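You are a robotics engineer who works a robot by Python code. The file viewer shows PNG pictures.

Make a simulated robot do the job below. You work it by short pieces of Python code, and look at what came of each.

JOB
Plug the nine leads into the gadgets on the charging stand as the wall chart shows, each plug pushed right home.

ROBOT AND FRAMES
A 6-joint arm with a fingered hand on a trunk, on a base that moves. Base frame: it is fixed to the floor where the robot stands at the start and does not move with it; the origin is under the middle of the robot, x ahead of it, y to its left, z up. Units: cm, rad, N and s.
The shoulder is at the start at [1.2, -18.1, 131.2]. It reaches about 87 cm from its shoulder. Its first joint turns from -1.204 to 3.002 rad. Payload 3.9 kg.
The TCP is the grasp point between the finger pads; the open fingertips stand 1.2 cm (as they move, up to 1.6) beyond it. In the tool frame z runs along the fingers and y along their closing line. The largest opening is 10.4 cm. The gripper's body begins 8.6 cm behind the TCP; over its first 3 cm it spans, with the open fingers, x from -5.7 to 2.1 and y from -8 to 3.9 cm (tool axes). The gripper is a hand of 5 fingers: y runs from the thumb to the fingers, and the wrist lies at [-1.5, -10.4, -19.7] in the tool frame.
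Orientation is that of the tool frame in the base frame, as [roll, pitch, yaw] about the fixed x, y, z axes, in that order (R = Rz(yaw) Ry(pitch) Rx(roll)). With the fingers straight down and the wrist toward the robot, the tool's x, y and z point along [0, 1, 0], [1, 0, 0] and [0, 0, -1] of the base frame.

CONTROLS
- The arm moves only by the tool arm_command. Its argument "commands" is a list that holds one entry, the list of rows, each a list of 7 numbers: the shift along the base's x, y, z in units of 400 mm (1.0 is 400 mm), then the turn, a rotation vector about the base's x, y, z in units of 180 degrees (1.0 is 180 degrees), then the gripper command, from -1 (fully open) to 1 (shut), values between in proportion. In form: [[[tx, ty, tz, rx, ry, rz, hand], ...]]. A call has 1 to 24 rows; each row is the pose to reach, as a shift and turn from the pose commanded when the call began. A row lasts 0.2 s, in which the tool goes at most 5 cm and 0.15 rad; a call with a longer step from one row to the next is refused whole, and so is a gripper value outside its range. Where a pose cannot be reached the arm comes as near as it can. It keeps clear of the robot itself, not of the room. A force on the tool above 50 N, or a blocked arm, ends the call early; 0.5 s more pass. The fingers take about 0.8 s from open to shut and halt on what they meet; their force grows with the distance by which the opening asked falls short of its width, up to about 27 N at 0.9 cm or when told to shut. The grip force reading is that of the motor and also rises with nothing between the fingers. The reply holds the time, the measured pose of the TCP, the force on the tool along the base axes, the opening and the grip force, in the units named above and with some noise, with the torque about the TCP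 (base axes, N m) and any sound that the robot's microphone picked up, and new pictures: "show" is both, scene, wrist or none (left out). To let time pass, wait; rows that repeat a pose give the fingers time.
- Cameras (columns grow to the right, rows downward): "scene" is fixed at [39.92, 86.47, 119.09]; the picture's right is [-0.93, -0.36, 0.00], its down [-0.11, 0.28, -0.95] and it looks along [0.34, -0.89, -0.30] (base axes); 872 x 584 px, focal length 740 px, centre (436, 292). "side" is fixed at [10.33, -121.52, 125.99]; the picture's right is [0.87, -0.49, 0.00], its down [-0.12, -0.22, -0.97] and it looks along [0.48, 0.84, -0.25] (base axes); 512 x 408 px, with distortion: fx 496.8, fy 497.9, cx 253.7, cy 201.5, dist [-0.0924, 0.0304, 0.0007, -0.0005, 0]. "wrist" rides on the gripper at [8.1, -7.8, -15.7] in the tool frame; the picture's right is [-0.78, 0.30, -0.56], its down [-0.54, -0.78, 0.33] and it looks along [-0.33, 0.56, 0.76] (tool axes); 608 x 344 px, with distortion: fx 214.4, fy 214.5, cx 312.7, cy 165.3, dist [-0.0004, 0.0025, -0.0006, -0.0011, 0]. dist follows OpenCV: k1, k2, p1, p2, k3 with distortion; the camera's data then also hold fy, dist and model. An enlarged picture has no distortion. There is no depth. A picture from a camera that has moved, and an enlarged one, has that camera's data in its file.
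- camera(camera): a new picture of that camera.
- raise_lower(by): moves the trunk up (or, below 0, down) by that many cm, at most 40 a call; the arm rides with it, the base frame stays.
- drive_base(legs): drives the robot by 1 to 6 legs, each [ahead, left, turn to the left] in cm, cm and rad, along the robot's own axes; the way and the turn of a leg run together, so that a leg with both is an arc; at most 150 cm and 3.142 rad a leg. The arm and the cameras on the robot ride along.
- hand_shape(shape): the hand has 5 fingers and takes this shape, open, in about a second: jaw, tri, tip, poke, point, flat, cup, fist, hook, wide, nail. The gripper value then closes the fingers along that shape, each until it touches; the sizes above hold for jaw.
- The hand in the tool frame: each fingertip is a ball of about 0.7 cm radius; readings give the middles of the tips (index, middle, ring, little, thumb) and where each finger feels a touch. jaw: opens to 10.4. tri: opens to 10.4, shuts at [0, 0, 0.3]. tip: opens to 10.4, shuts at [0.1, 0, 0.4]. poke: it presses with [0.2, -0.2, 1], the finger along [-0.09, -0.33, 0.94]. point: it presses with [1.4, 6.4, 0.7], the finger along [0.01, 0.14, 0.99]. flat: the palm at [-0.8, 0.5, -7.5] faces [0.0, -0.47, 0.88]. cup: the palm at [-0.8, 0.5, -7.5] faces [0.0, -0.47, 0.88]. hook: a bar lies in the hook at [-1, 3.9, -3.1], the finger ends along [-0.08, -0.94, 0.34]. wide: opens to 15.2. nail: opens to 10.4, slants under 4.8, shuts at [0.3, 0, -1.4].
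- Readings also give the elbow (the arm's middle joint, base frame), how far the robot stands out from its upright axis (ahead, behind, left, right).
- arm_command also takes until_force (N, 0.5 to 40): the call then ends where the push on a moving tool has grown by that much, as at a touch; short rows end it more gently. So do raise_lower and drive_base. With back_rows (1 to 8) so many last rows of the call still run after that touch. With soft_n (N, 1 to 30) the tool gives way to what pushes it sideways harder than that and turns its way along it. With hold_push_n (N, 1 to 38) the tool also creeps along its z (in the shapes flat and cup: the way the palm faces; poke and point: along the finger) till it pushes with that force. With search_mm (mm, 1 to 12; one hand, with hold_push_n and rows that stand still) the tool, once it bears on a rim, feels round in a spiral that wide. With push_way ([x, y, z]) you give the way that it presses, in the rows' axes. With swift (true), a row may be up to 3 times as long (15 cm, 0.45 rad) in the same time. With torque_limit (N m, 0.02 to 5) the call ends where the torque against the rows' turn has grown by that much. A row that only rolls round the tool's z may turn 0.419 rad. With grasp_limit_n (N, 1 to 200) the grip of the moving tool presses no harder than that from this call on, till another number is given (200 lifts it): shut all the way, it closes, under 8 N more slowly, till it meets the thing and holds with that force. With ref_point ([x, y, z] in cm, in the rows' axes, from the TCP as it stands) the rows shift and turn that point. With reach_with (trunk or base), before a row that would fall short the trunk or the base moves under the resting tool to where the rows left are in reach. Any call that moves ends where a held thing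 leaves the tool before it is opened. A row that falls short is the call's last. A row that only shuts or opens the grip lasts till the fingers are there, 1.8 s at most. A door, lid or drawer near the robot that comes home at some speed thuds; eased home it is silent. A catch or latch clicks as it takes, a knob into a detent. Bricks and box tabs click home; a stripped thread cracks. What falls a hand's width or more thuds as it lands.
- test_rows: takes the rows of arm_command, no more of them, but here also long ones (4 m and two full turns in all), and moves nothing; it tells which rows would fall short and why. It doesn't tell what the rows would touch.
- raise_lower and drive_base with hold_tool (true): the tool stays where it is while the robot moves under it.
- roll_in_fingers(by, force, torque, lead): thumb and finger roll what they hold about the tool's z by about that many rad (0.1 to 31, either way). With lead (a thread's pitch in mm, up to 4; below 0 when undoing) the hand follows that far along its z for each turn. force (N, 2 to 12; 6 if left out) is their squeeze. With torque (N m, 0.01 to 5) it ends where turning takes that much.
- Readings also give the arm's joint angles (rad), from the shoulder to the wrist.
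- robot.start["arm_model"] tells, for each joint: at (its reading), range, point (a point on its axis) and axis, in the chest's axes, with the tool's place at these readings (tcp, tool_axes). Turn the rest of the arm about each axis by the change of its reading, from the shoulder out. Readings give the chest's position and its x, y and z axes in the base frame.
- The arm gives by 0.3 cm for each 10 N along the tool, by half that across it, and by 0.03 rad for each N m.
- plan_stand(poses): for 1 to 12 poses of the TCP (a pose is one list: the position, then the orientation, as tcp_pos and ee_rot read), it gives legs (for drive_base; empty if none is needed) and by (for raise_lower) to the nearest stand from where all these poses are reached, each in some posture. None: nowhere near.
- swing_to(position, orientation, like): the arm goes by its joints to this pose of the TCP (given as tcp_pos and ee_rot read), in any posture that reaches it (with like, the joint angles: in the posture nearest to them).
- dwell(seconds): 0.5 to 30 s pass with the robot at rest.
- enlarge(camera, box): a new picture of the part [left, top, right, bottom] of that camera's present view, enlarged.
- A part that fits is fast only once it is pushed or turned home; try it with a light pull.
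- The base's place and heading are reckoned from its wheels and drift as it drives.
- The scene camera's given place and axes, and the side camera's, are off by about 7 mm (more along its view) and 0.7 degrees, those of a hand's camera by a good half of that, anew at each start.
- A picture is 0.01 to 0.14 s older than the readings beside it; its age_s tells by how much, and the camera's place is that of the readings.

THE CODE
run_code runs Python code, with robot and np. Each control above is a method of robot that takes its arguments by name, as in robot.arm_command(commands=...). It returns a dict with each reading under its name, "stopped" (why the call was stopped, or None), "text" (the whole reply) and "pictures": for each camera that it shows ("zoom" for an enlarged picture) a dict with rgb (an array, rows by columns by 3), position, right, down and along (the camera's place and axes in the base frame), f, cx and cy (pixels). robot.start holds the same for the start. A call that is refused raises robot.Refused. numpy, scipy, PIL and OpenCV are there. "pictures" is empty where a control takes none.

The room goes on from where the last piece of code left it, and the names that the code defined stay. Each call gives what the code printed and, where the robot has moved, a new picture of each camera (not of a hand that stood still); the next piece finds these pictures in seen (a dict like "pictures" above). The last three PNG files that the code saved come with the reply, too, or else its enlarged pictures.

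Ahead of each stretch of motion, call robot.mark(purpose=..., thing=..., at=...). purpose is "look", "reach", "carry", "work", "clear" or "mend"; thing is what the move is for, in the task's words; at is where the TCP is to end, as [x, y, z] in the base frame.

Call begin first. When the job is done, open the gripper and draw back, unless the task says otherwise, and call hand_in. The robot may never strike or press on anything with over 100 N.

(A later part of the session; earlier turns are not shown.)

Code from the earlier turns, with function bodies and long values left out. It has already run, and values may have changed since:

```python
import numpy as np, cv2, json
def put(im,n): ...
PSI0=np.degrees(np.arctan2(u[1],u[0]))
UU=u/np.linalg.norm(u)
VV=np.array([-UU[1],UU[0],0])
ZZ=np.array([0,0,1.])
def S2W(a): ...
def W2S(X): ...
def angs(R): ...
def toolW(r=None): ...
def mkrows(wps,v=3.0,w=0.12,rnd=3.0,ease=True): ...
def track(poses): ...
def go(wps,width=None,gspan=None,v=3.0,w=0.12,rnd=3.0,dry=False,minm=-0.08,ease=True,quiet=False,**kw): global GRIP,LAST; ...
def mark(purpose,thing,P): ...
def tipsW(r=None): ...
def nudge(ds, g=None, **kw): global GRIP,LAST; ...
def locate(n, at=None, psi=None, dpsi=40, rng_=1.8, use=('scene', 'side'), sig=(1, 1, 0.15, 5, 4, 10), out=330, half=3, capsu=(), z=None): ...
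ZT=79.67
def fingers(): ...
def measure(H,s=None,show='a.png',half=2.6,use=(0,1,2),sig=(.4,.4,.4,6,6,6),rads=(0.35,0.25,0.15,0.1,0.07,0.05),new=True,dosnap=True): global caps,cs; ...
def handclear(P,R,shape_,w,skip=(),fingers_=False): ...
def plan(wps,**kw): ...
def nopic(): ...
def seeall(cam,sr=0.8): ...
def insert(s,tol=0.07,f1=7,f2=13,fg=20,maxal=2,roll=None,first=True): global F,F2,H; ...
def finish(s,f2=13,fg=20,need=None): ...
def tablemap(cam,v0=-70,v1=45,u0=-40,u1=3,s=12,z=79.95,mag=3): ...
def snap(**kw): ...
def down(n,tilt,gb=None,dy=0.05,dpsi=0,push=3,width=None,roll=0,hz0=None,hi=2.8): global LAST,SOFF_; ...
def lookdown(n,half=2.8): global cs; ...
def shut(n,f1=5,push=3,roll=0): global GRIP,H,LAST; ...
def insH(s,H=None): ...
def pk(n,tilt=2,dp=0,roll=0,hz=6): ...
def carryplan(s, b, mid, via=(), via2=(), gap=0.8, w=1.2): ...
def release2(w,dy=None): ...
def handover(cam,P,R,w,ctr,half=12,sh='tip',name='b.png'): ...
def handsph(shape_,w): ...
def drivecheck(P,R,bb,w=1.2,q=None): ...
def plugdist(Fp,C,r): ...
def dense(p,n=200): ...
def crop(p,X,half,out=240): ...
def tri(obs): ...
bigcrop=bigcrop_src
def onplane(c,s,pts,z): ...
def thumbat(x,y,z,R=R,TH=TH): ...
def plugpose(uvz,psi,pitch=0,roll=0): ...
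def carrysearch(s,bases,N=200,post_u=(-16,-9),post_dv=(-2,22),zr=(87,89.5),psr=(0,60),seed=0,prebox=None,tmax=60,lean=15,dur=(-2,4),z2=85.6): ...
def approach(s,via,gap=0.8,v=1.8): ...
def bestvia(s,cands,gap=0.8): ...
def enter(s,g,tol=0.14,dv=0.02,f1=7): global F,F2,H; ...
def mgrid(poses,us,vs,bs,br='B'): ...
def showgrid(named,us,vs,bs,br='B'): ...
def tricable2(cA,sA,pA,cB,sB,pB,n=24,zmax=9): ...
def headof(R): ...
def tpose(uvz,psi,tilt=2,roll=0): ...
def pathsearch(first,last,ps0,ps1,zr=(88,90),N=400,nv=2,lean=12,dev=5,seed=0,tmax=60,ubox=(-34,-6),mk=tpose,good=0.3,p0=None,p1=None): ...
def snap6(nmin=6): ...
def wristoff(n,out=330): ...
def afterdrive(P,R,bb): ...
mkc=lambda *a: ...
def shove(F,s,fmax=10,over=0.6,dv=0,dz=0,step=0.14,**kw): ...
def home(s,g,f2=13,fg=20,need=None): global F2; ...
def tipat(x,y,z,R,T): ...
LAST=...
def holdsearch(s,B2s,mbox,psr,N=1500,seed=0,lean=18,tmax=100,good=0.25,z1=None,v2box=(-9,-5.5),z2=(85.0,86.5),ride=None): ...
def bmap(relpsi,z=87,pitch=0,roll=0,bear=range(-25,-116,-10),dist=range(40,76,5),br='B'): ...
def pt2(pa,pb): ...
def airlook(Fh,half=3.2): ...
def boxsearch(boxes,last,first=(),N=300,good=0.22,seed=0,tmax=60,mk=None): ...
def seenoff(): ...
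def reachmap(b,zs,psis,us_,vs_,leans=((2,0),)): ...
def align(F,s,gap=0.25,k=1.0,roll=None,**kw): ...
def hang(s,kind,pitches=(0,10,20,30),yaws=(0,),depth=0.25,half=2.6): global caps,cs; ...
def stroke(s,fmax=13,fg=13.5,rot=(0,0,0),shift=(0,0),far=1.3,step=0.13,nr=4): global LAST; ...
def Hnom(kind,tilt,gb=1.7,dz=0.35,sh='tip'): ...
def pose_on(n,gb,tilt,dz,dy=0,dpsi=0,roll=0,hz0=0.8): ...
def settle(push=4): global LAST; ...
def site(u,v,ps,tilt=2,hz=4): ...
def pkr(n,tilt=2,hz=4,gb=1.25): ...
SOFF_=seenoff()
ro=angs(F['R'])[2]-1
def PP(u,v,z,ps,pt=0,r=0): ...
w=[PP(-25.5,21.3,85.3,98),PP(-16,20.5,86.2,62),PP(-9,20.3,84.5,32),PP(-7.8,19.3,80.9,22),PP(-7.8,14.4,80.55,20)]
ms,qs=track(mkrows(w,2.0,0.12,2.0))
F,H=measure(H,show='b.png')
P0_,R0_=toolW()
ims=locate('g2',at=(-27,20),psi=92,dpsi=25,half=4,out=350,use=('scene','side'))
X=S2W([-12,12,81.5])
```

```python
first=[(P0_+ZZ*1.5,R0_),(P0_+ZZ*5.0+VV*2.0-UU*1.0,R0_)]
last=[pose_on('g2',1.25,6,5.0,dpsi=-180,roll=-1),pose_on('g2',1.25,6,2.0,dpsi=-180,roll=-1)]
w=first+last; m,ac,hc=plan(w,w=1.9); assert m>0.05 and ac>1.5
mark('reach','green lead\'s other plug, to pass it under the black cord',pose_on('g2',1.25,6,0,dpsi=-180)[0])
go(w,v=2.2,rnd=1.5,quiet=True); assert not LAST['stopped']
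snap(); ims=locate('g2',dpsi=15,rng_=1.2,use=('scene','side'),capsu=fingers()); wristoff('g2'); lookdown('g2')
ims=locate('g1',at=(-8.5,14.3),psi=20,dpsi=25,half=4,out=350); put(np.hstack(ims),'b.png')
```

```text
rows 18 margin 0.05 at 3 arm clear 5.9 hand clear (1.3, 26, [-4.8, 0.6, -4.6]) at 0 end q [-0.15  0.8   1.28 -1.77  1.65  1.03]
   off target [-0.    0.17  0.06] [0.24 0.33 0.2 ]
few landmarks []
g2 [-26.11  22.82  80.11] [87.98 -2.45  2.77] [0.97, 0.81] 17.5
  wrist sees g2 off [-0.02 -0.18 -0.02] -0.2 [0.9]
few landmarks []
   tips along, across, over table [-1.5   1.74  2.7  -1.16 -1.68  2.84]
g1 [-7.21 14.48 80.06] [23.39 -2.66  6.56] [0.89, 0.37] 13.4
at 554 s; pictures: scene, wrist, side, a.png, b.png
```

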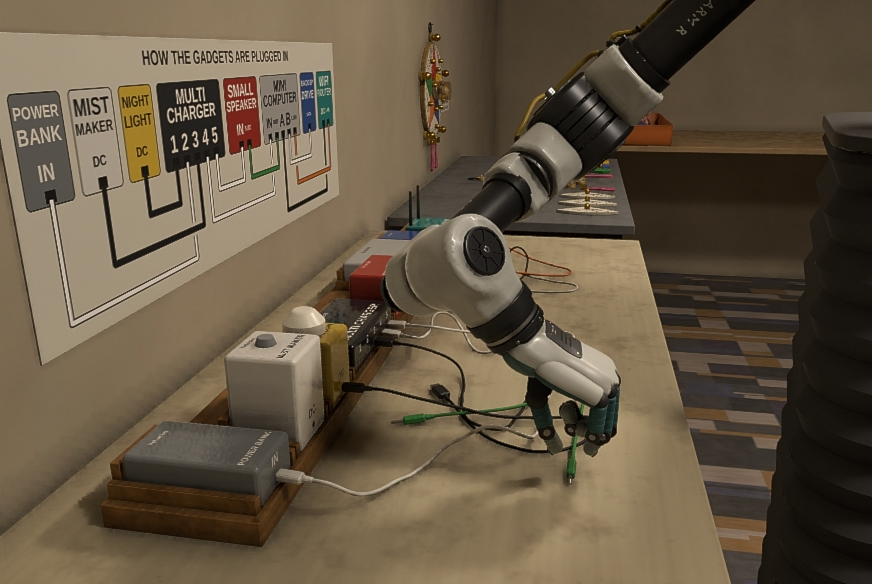

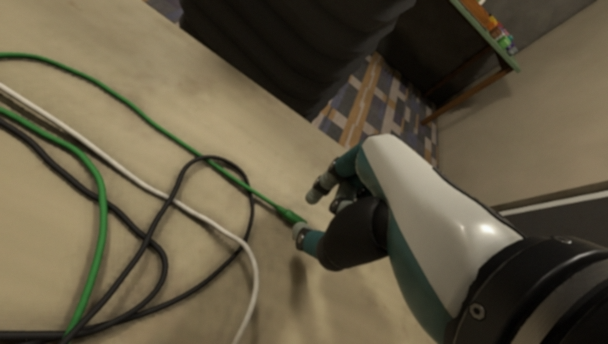

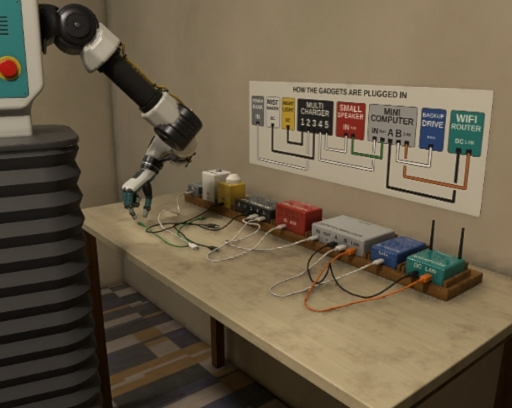

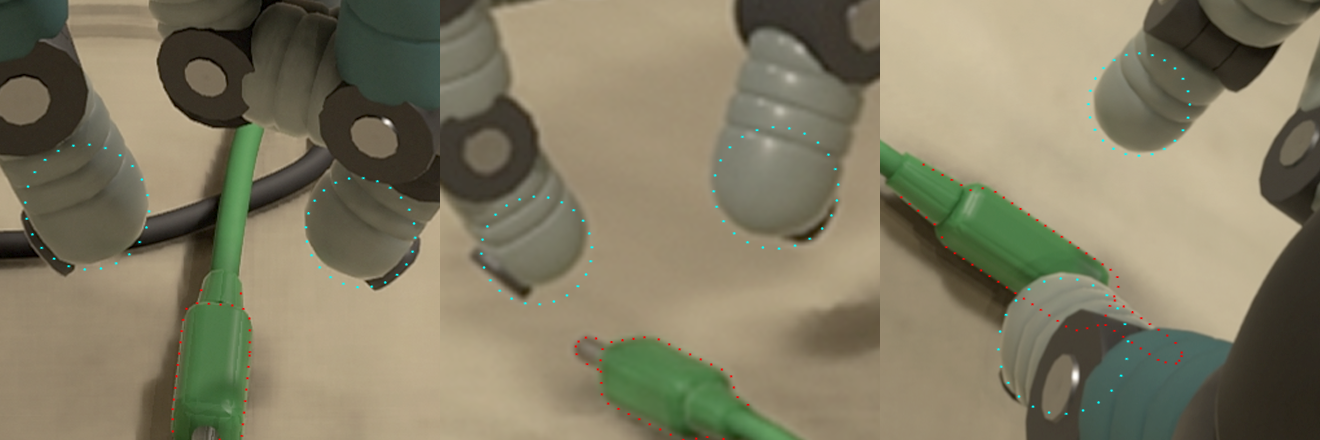

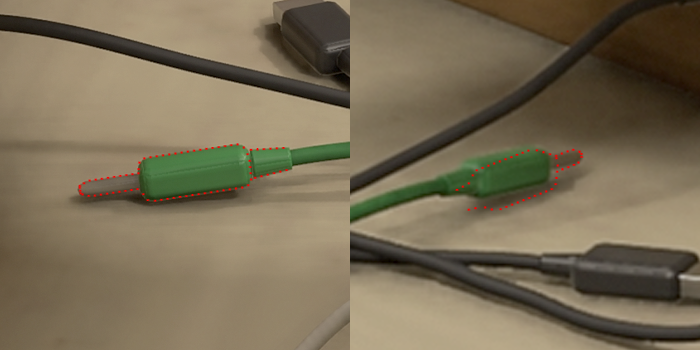

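```python
SOFF_=seenoff()
go([pose_on('g2',1.3,6,0.12,dpsi=-180,roll=-1,dy=0.02)],v=0.8,w=0.06,quiet=True,minm=0)
settle(4); shut('g2',8,3); print(LAST['finger_force'])
mark('carry','green lead\'s other plug, under the black cord',S2W([-8.6,16.7,80.9]))
nudge([ZZ*0.5,ZZ*1.2,ZZ*2.0],grasp_limit_n=10)
F,H=measure(H); print(LAST['finger_force'],LAST['fingertips'][0],LAST['fingertips'][4])
ro=angs(F['R'])[2]-1
w=[PP(-24.5,22,85.3,85),PP(-16,21,86.2,58),PP(-8.8,20.8,84.5,34),PP(-7.4,20,81.0,25),PP(-7.3,17.3,80.5,22)]
m,ac,hc=plan(w,w=0.6)
```

```text
off target [ 0.03  0.02 -0.07] [ 0.08 -0.4  -0.13]
   press [-1.4, -0.3, 3.1] tips over table [0.74 0.75] touch [[0.46, 1.33, 1.18], None, None, None, [-0.39, -1.47, 1.05]] width 1.92
   shut: width 0.0 tips [0.08 0.82 0.41] [ 0.01 -1.24  0.31] over table [0.62 0.69] touch [[0.22, 0.25, 0.49], None, None, None, [-0.08, -0.93, 0.67]] in hand [-1.27 -0.17  0.45]
7.5
tcp [-26.13  21.61  82.7 ] force u,v,z [ 0.2  -0.03 -0.3 ] width 0.32 grip 10.0 None ['touch: [[0.06, 0.26, 0.44], -, -, -, [0.03, -0.59, 0.27]]']
few landmarks []
plug [-26.09  22.68  82.11] yaw,pitch,roll [90.99 -1.32  5.85] q [0.84, 0.79, 0.8] | in hand [-1.16 -0.03  0.39] moved [ 0.1   0.14 -0.06] [ 3.1  -0.92  3.06]
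10.0 [0.07, 0.86, 0.37] [0.05, -1.07, 0.31]
   rows 15 margin 0.44 at 0 arm clear 3.3 hand clear (1.83, 4, [-4.2, -7.0, -12.9]) at 13 end q [-0.47  0.99  0.92 -0.89  0.92  1.34]
at 559 s; pictures: scene, wrist, side, a.png
```

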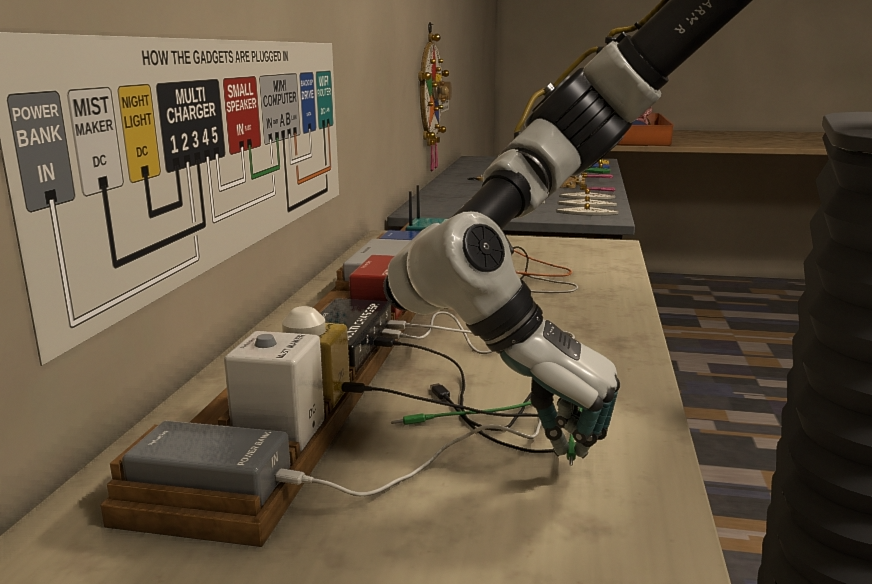

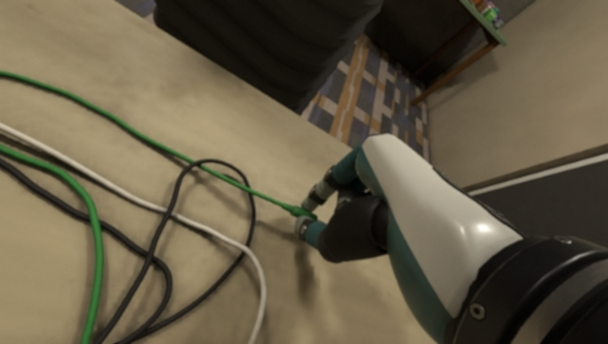

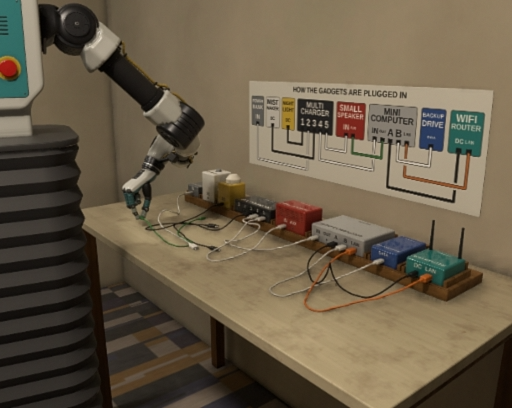

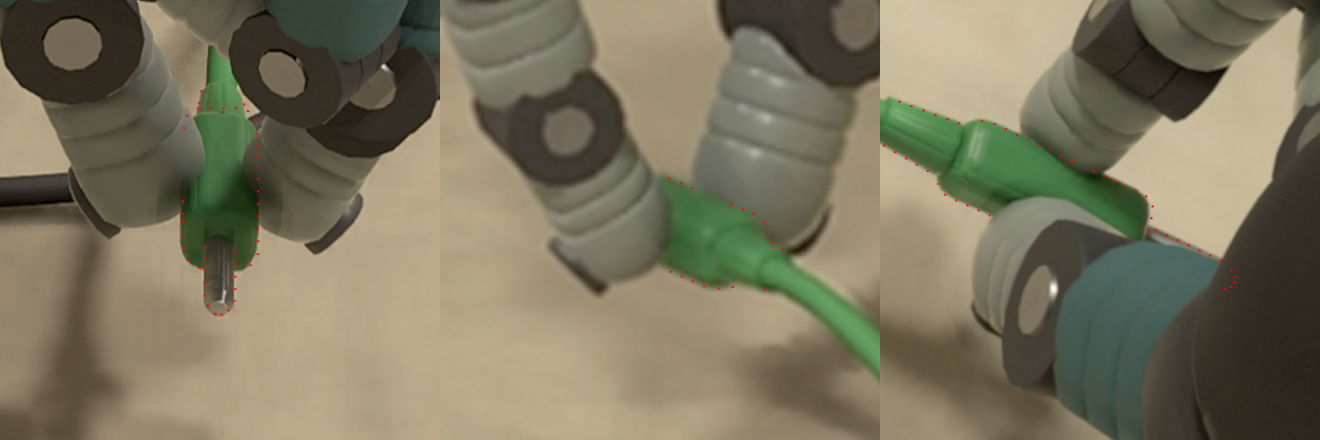

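```python
go(w,v=1.6,w=0.11,rnd=1.5,quiet=True); assert not LAST['stopped']
F,H=measure(H,show='b.png'); print(LAST['finger_force'],LAST['ft_force'])
X=S2W([-16,12,81.5]); put(np.hstack([bigcrop(k,X,14,800)[2] for k in('scene','wrist')]),'a.png')
```

```text
off target [-0.11 -0.17 -0.01] [ 0.27  0.08 -0.14]
landmarks 5 err mrad [0.23 0.53] base [-66.21   7.72] 77.1 n [ 0.06  0.01 -0.02] [-0.03 -0.01  0.02]
plug [-7.4  17.29 80.5 ] yaw,pitch,roll [20.6  -0.63  1.42] q [0.98, 0.59, 0.79] | in hand [-1.24  0.03  0.51] moved [-0.08  0.06  0.12] [-3.74  0.63 -1.36]
10.7 [0.0, 0.3, -1.0]
at 563 s; pictures: scene, wrist, side, b.png, a.png
```

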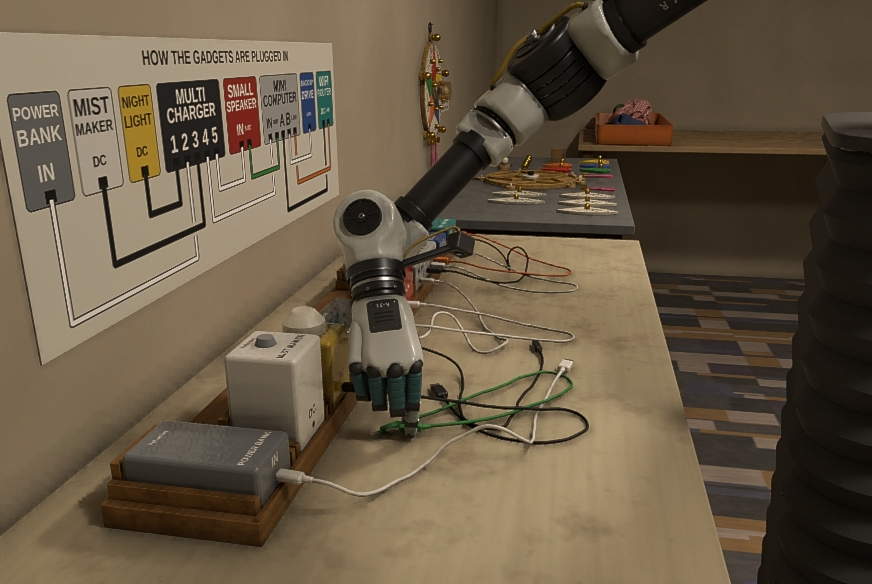

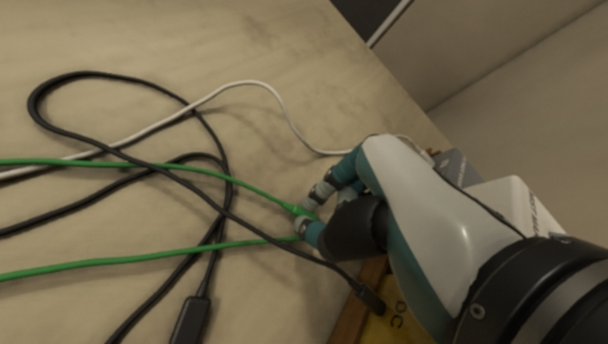

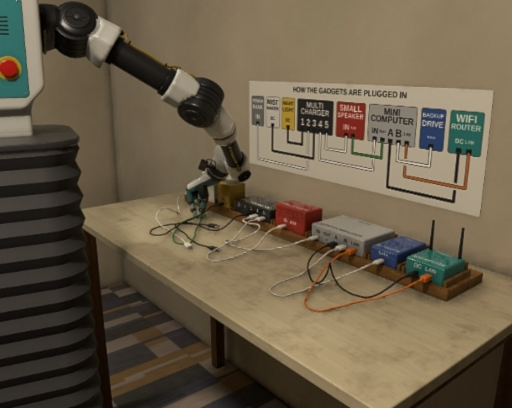

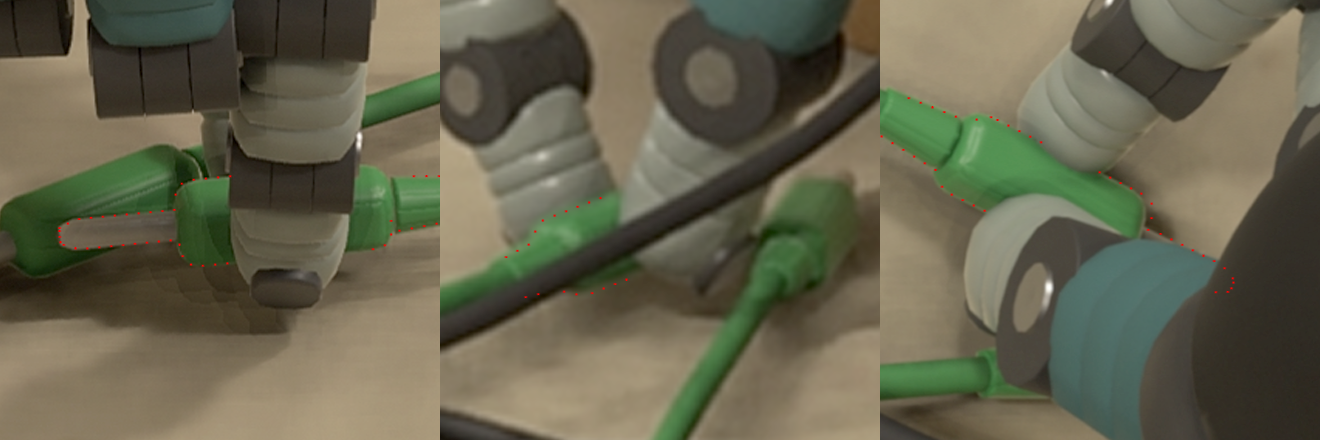

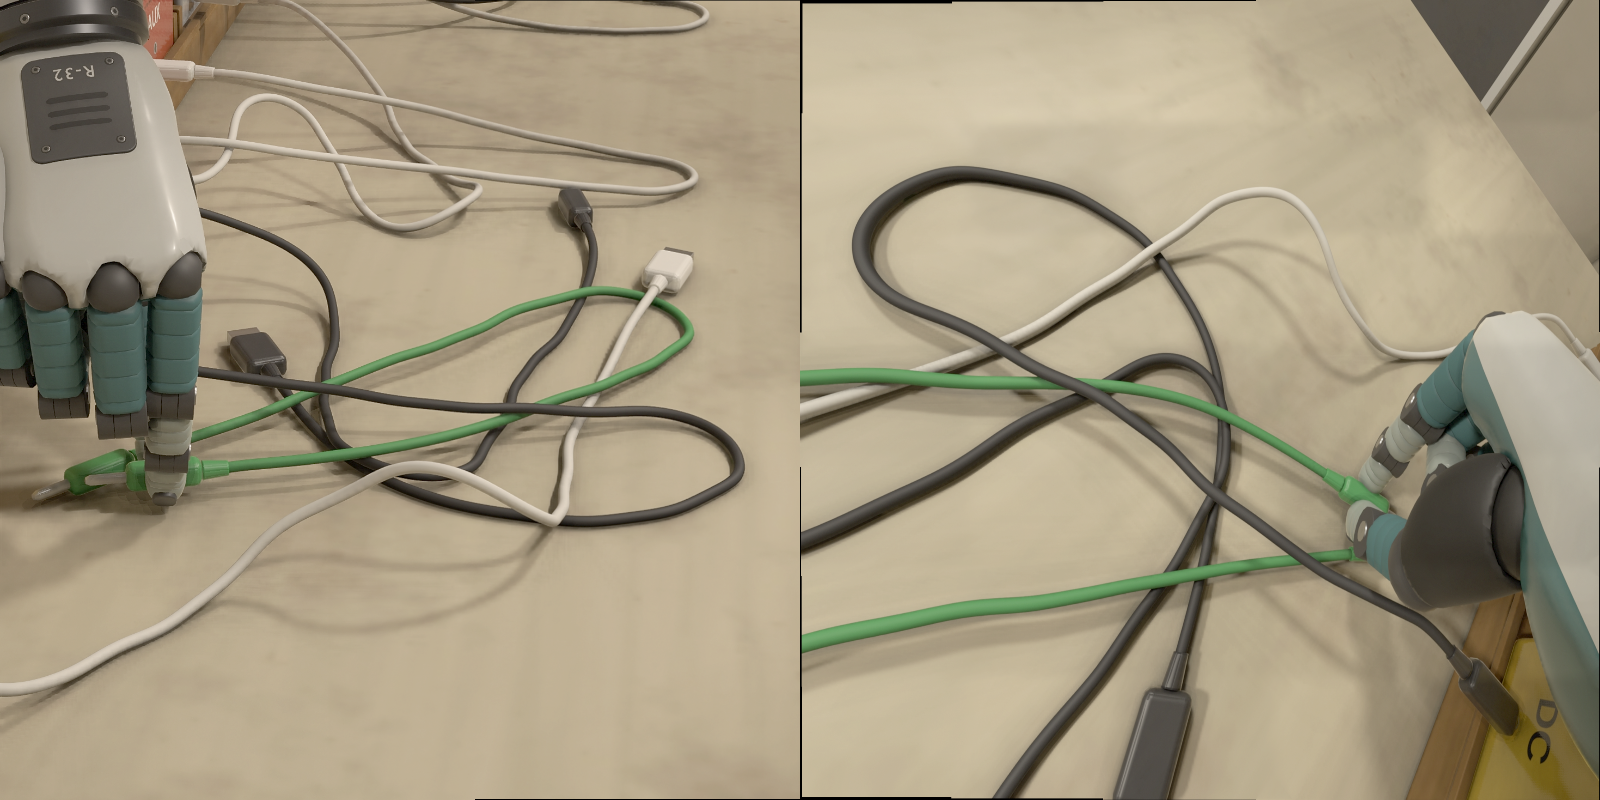

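```python
ims=locate('g1',at=(-6,16),psi=50,dpsi=30,half=4,out=400,capsu=fingers(),rng_=1.5); put(np.hstack(ims),'a.png')
ro=angs(F['R'])[2]; SOFF_=seenoff(); tz=(tipsW()[[0,4]]+SOFF_)[:,2]-ZT; print(tz)
w=[PP(-7.4,17.0,80.25,20),PP(-7.6,13.0,80.25,10)]
m,ac,hc=plan(w,w=0.6)
w2=[PP(-8.3,15.9,80.3,16)]; print(handclear(*w[1],'tip',0.6))
```

```text
g1 [-5.41 17.38 80.11] [47.79 -1.32  5.28] [0.8, 0.69] 13.3
[1.08 1.16]
   rows 4 margin 0.38 at 3 arm clear 4.6 hand clear (0.88, 26, [-4.8, 0.6, -4.6]) at 2 end q [-0.77  1.04  1.11 -0.52  0.66  1.25]
(0.88, 26, [-4.8, 0.6, -4.6])
at 563 s; pictures: a.png
```

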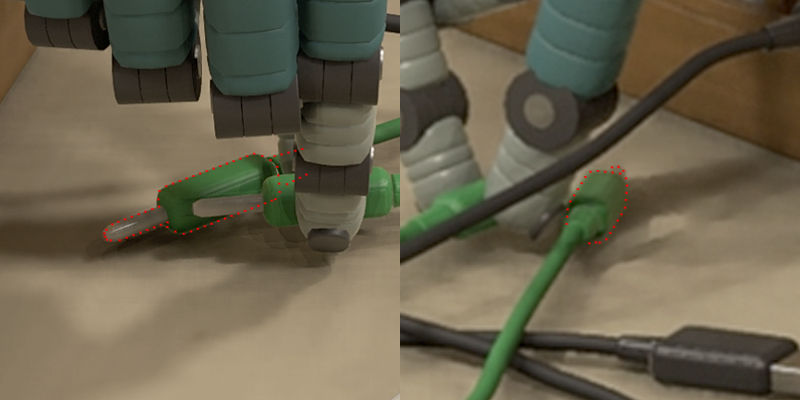

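```python
mark('mend','green plug pushed forward by its cord',PP(-7.5,13.0,80.3,10)[0])
w=[PP(-7.3,16.8,80.3,20),PP(-7.4,13.2,80.3,10)]
go(w,v=1.0,w=0.08,rnd=0.3,quiet=True); print(LAST['ft_force'],LAST.get('touch'))
snap(); ims=locate('g1',at=(-6.3,12.5),psi=45,dpsi=35,half=4,out=400,capsu=fingers(),rng_=2.5); put(np.hstack(ims),'b.png')
X=S2W([-10,12,81.5]); put(np.hstack([bigcrop(k,X,9,700)[2] for k in('scene','side')]),'a.png')
```

```text
off target [-0.02  0.1  -0.02] [-0.24  0.41  0.18]
[0.3, 0.5, 1.0] [[0.18, 0.38, 0.51], None, None, None, [-0.02, -0.54, 0.26]]
landmarks 5 err mrad [0.09 0.18] base [-66.21   7.71] 77.1 n [-0.01  0.02  0.02] [-0.03 -0.04  0.  ]
g1 [-3.78 15.   80.12] [39.42 -0.62  2.4 ] [0.91, 0.61] 13.9
at 565 s; pictures: scene, wrist, side, b.png, a.png
```

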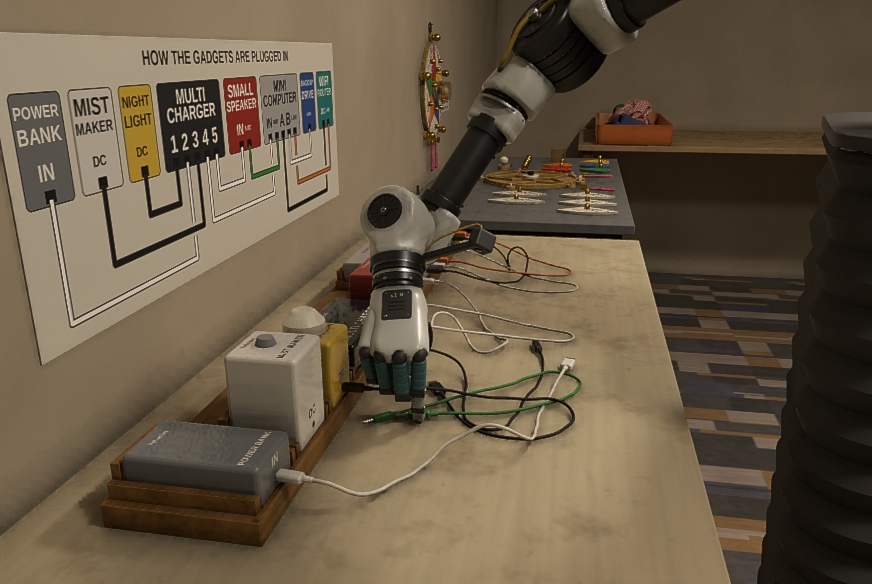

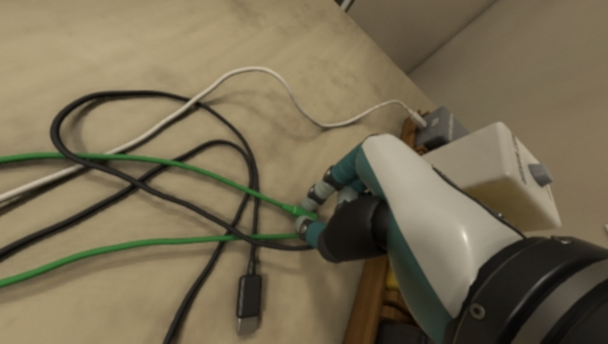

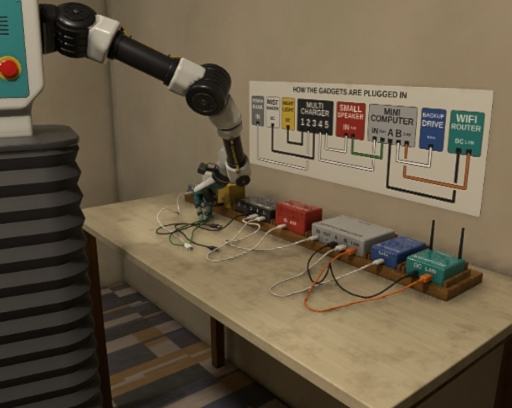

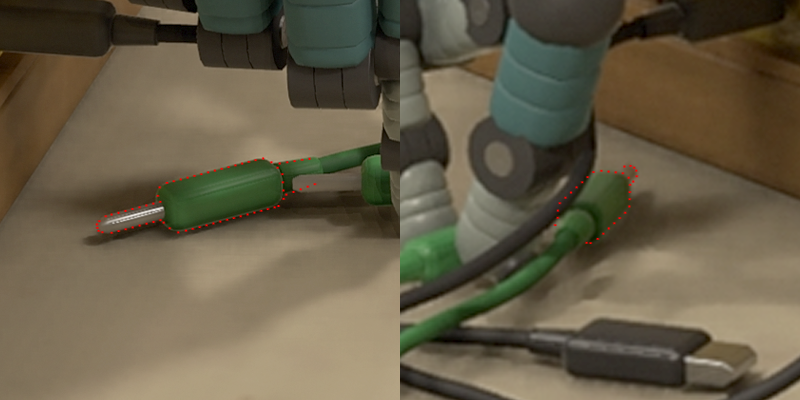

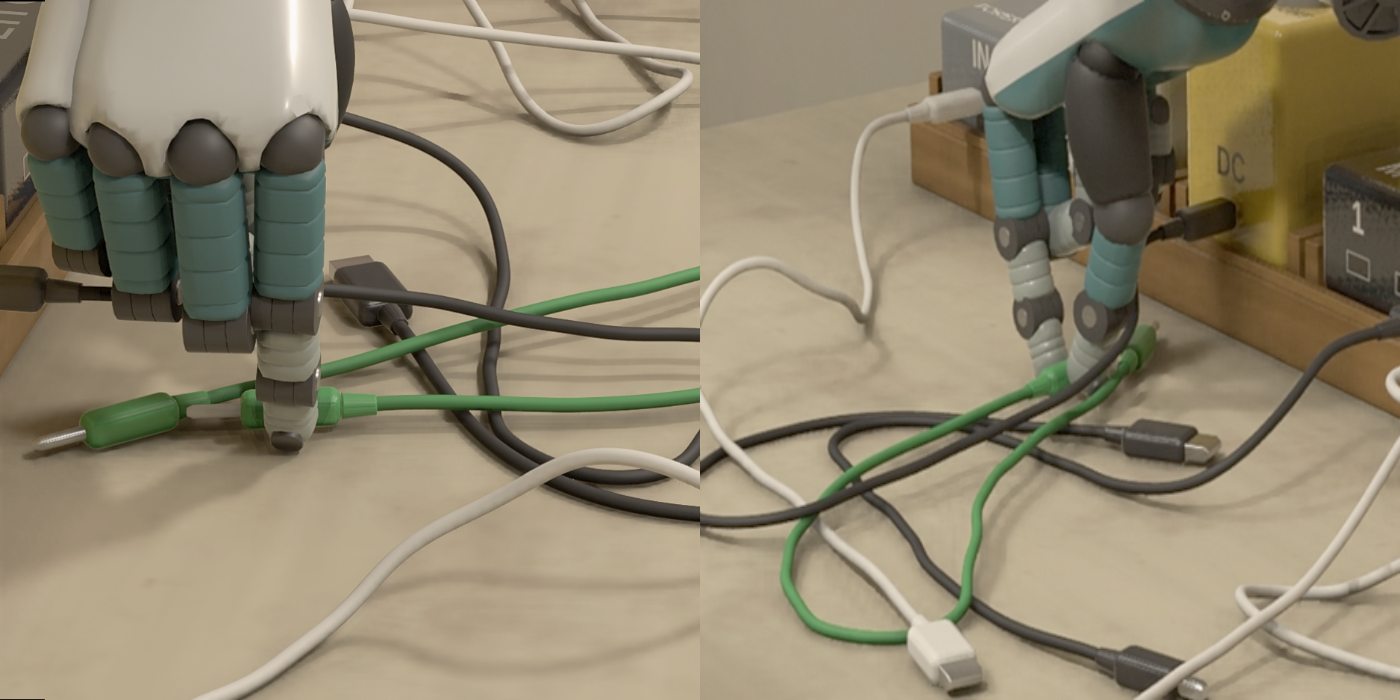

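```python
ims=locate('w1A',at=(-25,-4),psi=-110,dpsi=30,half=4,out=400,rng_=2.0); put(np.hstack(ims),'a.png')
for b in[(-66.2,7.7,77),(-66.2,7.7,69),(-66.2,7.7,60),(-66.2,0,69)]:
    f=lambda p:'%5.2f'%max(0,mgrid(p,(b[0],),(b[1],),(b[2],),'B').get(b,0))
    print(b)
    for ro_ in(0,-8):
      for dp in(0,20): print('  roll',ro_,'dp',dp,' '.join(f(pk('w1A',t,dp,ro_,2.5)) for t in(-20,-10,0,10,20,30)))
put(np.vstack([tablemap('scene',-20,30,-34,1,18),tablemap('side',-20,30,-34,1,18)]),'b.png')
```

```text
w1A [-25.35  -6.    80.12] [-100.79   -2.     -0.52] [0.9, 0.79] 16.0
(-66.2, 7.7, 77)
  roll 0 dp 0  0.00  0.00  0.00  0.00  0.00  0.27
  roll 0 dp 20  0.00  0.00  0.00  0.00  0.12  0.35
  roll -8 dp 0  0.00  0.00  0.00  0.00  0.18  0.39
  roll -8 dp 20  0.00  0.00  0.00  0.09  0.28  0.31
(-66.2, 7.7, 69)
  roll 0 dp 0  0.00  0.00  0.00  0.08  0.35  0.37
  roll 0 dp 20  0.00  0.00  0.00  0.24  0.45  0.26
  roll -8 dp 0  0.00  0.00  0.09  0.28  0.42  0.23
  roll -8 dp 20  0.10  0.14  0.26  0.42  0.29  0.13
(-66.2, 7.7, 60)
  roll 0 dp 0  0.00  0.12  0.32  0.52  0.35  0.16
  roll 0 dp 20  0.24  0.33  0.48  0.40  0.22  0.03
  roll -8 dp 0  0.25  0.34  0.49  0.38  0.21  0.05
  roll -8 dp 20  0.46  0.45  0.35  0.22  0.07  0.00
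(-66.2, 0, 69)
  roll 0 dp 0  0.00  0.03  0.26  0.48  0.42  0.22
  roll 0 dp 20  0.16  0.27  0.44  0.45  0.26  0.07
  roll -8 dp 0  0.14  0.24  0.41  0.48  0.29  0.11
  roll -8 dp 20  0.37  0.46  0.44  0.29  0.13  0.00
at 565 s; pictures: a.png, b.png
```

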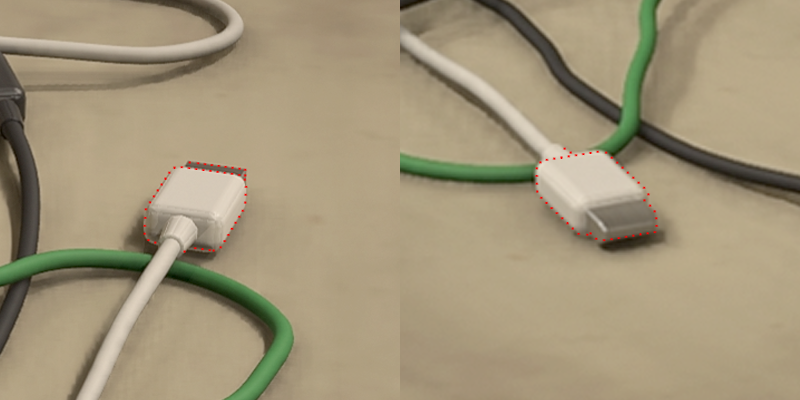

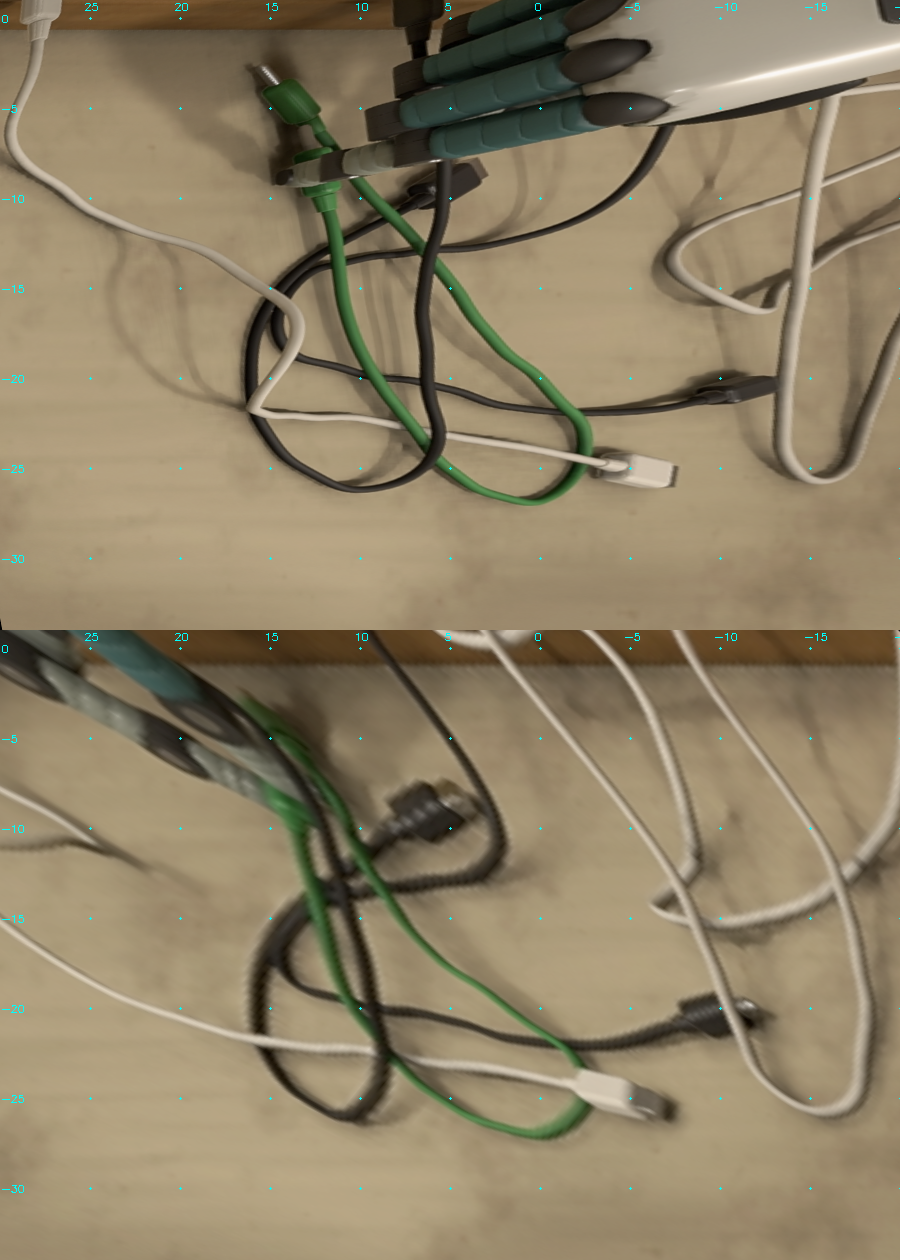

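```python
mark('carry','green lead\'s other plug, under the black cord',PP(-8.7,14.2,80.2,14)[0])
go([PP(-8.7,14.2,80.22,14)],v=0.8,w=0.06,quiet=True)
mark('clear','green lead\'s plug under the black cord',toolW()[0]+ZZ*5)
release2(2.3); snap()
P0_,R0_=toolW(); first=[(P0_+ZZ*1.6,R0_),(P0_+ZZ*4.3+VV*1.0-UU*0.8,R0_)]
last=[pose_on('w1A',1.25,24,3.5,roll=-5,dpsi=4),pose_on('w1A',1.25,24,1.9,roll=-5,dpsi=4)]
w=pathsearch(first,last,-168,-97,zr=(85,86.5),N=400,nv=1,lean=28,dev=6,tmax=50,good=0.15)
m,ac,hc=plan(w,w=2.3); ms,qs=track(mkrows(w,2.0,0.12,2.0)); print(ms.round(2)); nopic()
```

```text
off target [0.14 0.07 0.06] [ 0.1  -0.08 -0.11]
tcp [-9.83 13.87 80.7 ] force u,v,z [ 0.19 -0.13  0.4 ] width 2.02 grip 1.6 None ['touch: [[0.14, 0.63, 0.18], -, -, -, [0.06, -0.3, 0.18]]']
tips [0.15, 1.22, 0.2] [0.11, -0.98, 0.07]
landmarks 5 err mrad [0.11 0.14] base [-66.22   7.7 ] 76.9 n [-0.08  0.07  0.09] [-0.01 -0.1   0.07]
margin 0.12 [([-17.3, 6.9, 85.1], -132.0, 28.0, -15.0)]
   rows 19 margin -9.0 at 2 arm clear 4.1 hand clear (2.24, 26, [-4.8, 0.6, -4.6]) at 0 end q [-0.91  1.09  1.29 -1.27  1.36  0.88]
[ 0.38  0.27 -9.    0.07  0.26  0.38  0.5   0.44  0.33  0.23  0.25  0.31  0.37  0.44  0.35  0.25  0.16  0.2   0.24]
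at 568 s; pictures: scene, wrist, side, z.png
```

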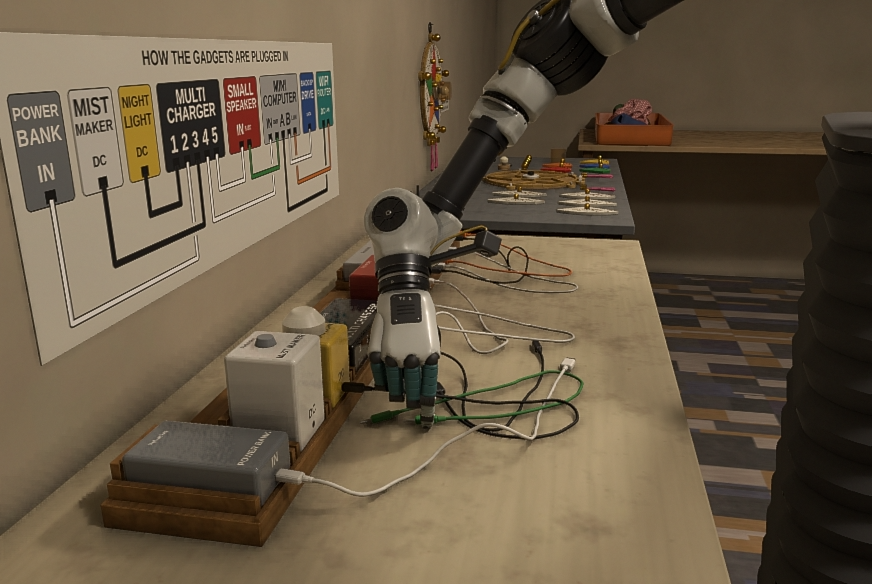

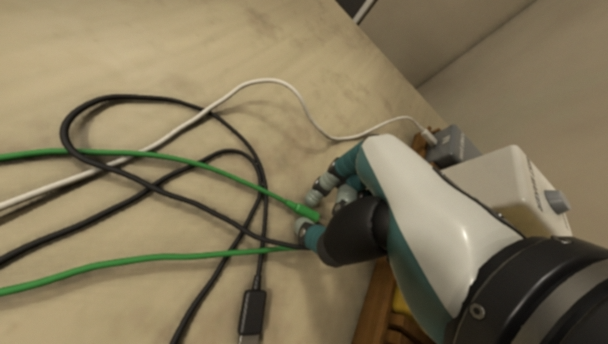

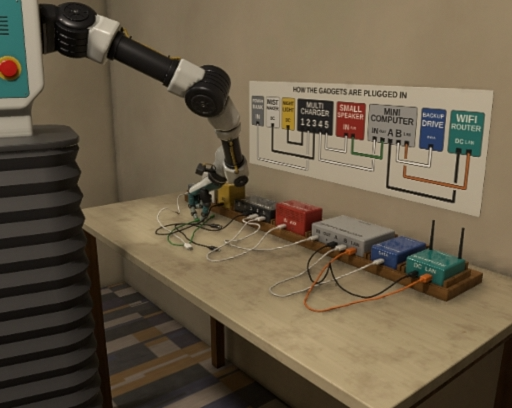

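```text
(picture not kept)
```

```python
ims=locate('g2',at=(-9.8,13.9),psi=14,dpsi=20,half=4,out=350,rng_=1.0,use=('scene','wrist')); lookdown('g2')
Pw=W2S(P0_); print(Pw,angs(R0_@np.diag([1,-1,-1.]))-[PSI0,0,0])
best=None
for ps in(-166,-155,-145):
  for tl in(6,12,18):
    for r_ in(0,-6,6):
      f2=[(P0_+ZZ*1.4,R0_),tpose((Pw[0]-0.8,Pw[1]+1.2,Pw[2]+4.0),ps,tl,r_)]
      ms,qs=track(mkrows(f2+w[2:],2.0,0.12,2.0)); sc=min(ms.min(),0.2)-0.002*(abs(ps+166)+abs(tl-6)+abs(r_))
      if best is None or sc>best[0]: best=(sc,ms.min(),ps,tl,r_,f2)
print(best[:5]); w=best[5]+w[2:]; m,ac,hc=plan(w,w=2.3)
```

```text
g2 [-8.55 14.3  80.14] [13.45 -1.08  4.88] [0.72, 0.85] 12.2
landmarks 5 err mrad [0.11 0.12] base [-66.23   7.7 ] 76.9 n [-0.08  0.06  0.1 ] [-0.01 -0.11  0.07]
   tips along, across, over table [-1.47  0.94  0.92 -1.47 -1.26  1.04]
[-9.83 13.87 80.68] [-167.89    3.71   -0.06]
(np.float64(0.16038627966754715), np.float64(0.16038627966754715), -166, 6, 0)
   rows 18 margin 0.16 at 15 arm clear 4.0 hand clear (2.24, 26, [-4.8, 0.6, -4.6]) at 0 end q [-0.91  1.09  1.29 -1.27  1.35  0.88]
at 568 s; pictures: a.png
```

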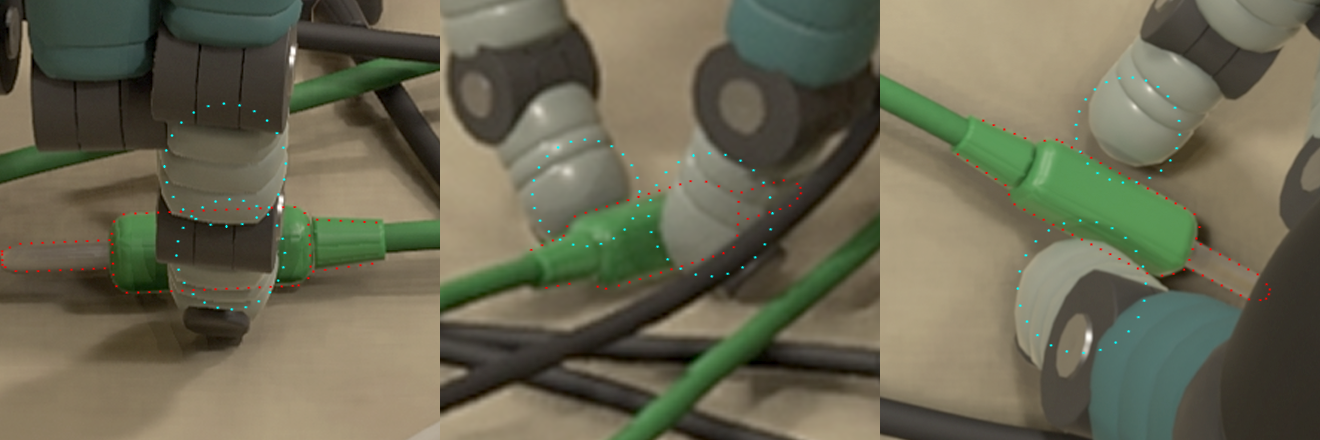

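```python
f2=[(P0_+ZZ*1.3,R0_),tpose((Pw[0]-0.8,Pw[1]+1.2,Pw[2]+4.0),-158,12,-4)]
w=f2+w[2:]; ms,qs=track(mkrows(w,2.0,0.12,1.5)); print(ms.round(2)); assert ms.min()>0.1
mark('reach','white lead\'s flat plug, to lift it off the green cord',pose_on('w1A',1.25,24,0,roll=-5)[0])
go(w,width=2.6,gspan=(0.3,1.2),v=2.0,rnd=1.5,quiet=True); assert not LAST['stopped']
snap(); ims=locate('w1A',dpsi=15,rng_=1.2,use=('scene','side'),capsu=fingers()); wristoff('w1A'); lookdown('w1A'); print(LAST['fingertips'][0],LAST['fingertips'][4])
```

```text
[0.38 0.38 0.47 0.52 0.48 0.41 0.33 0.26 0.2  0.25 0.31 0.38 0.44 0.34 0.25 0.16 0.2  0.24]
   off target [0.06 0.1  0.14] [ 0.16 -0.03  0.03]
few landmarks []
w1A [-25.39  -5.99  80.12] [-101.42   -2.51   -0.1 ] [0.92, 0.86] 16.8
  wrist sees w1A off [-0.01  0.01  0.  ] 0.2 [0.86]
few landmarks []
   tips along, across, over table [-1.19 -1.88  2.93 -1.59  2.11  2.61]
[0.06, 1.93, 0.38] [0.02, -2.09, 0.32]
at 572 s; pictures: scene, wrist, side, a.png
```

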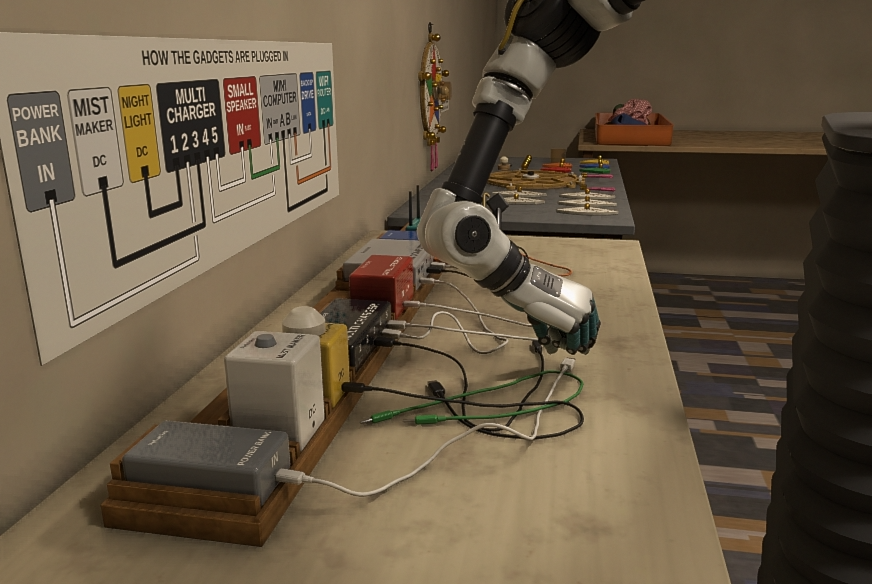

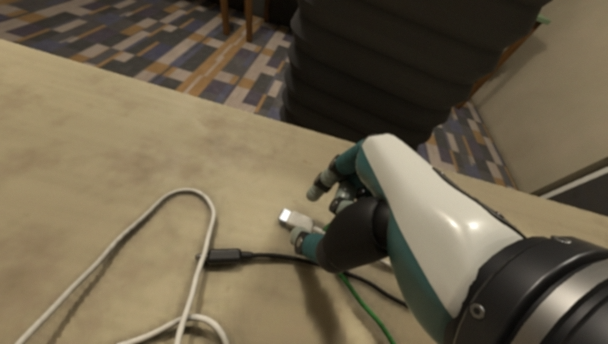

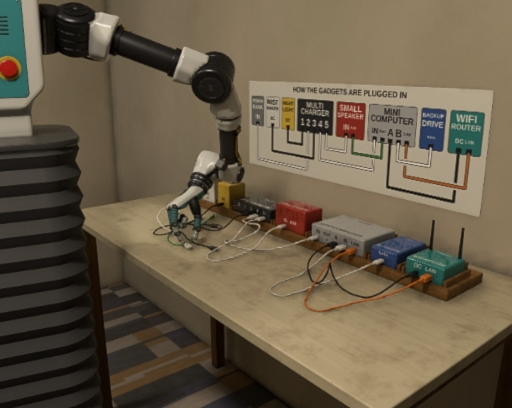

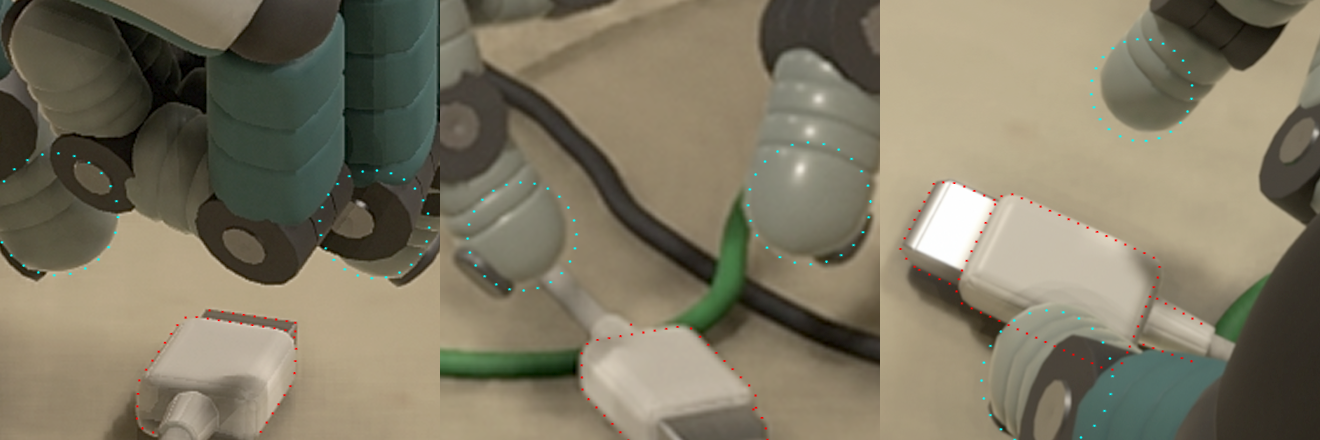

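```python
SOFF_=seenoff()
w=[pose_on('w1A',1.25,28,0.15,roll=-1.5,dpsi=2,dy=0.08)]; m,ac,hc=plan(w,w=2.6); assert m>0.08
go(w,v=0.8,w=0.06,quiet=True,minm=0)
settle(4); shut('w1A',7,3); print(LAST['finger_force'])
mark('carry','white lead\'s flat plug, back off the green cord',toolW()[0]+VV*4.5+UU*1.2)
nudge([ZZ*0.4,ZZ*0.9+VV*0.2],grasp_limit_n=9)
F,H=measure(H); print(LAST['finger_force'],LAST['fingertips'][0],LAST['fingertips'][4])
```

```text
rows 3 margin 0.26 at 0 arm clear 9.1 hand clear (2.01, -1, [-4.8, 3.0, -4.3]) at 2 end q [-0.81  1.02  1.24 -1.4   1.4   0.99]
   off target [ 0.07 -0.09  0.07] [-0.06 -0.15 -0.03]
   press [-0.1, 0.0, 1.9] tips over table [0.95 0.92] touch [None, None, None, None, [-0.48, -2.29, 1.08]] width 2.74
   press [0.2, -0.2, 5.5] tips over table [0.93 0.9 ] touch [None, None, None, None, [-0.48, -2.31, 1.17]] width 2.75
   shut: width 1.18 tips [0.1  1.25 0.39] [ 0.11 -1.48  0.29] over table [0.94 0.97] touch [[0.07, 0.73, 0.49], None, None, None, [-0.17, -1.24, 0.7]] in hand [ 0.69 -0.07  1.24]
3.2
tcp [-25.14  -4.5   81.75] force u,v,z [-0.81 -0.8  -1.2 ] width 1.16 grip 3.5 None ['touch: [[0.07, 0.73, 0.37], -, -, -, [0.08, -0.88, 0.37]]']
few landmarks []
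plug [-25.37  -5.84  81.05] yaw,pitch,roll [-99.71  -1.01  -2.85] q [0.33, 0.93, 0.89] | in hand [0.91 0.03 1.31] moved [0.21 0.1  0.07] [-2.78 -1.66  1.51]
3.5 [0.1, 1.25, 0.39] [0.11, -1.48, 0.29]
at 578 s; pictures: scene, wrist, side, a.png
```

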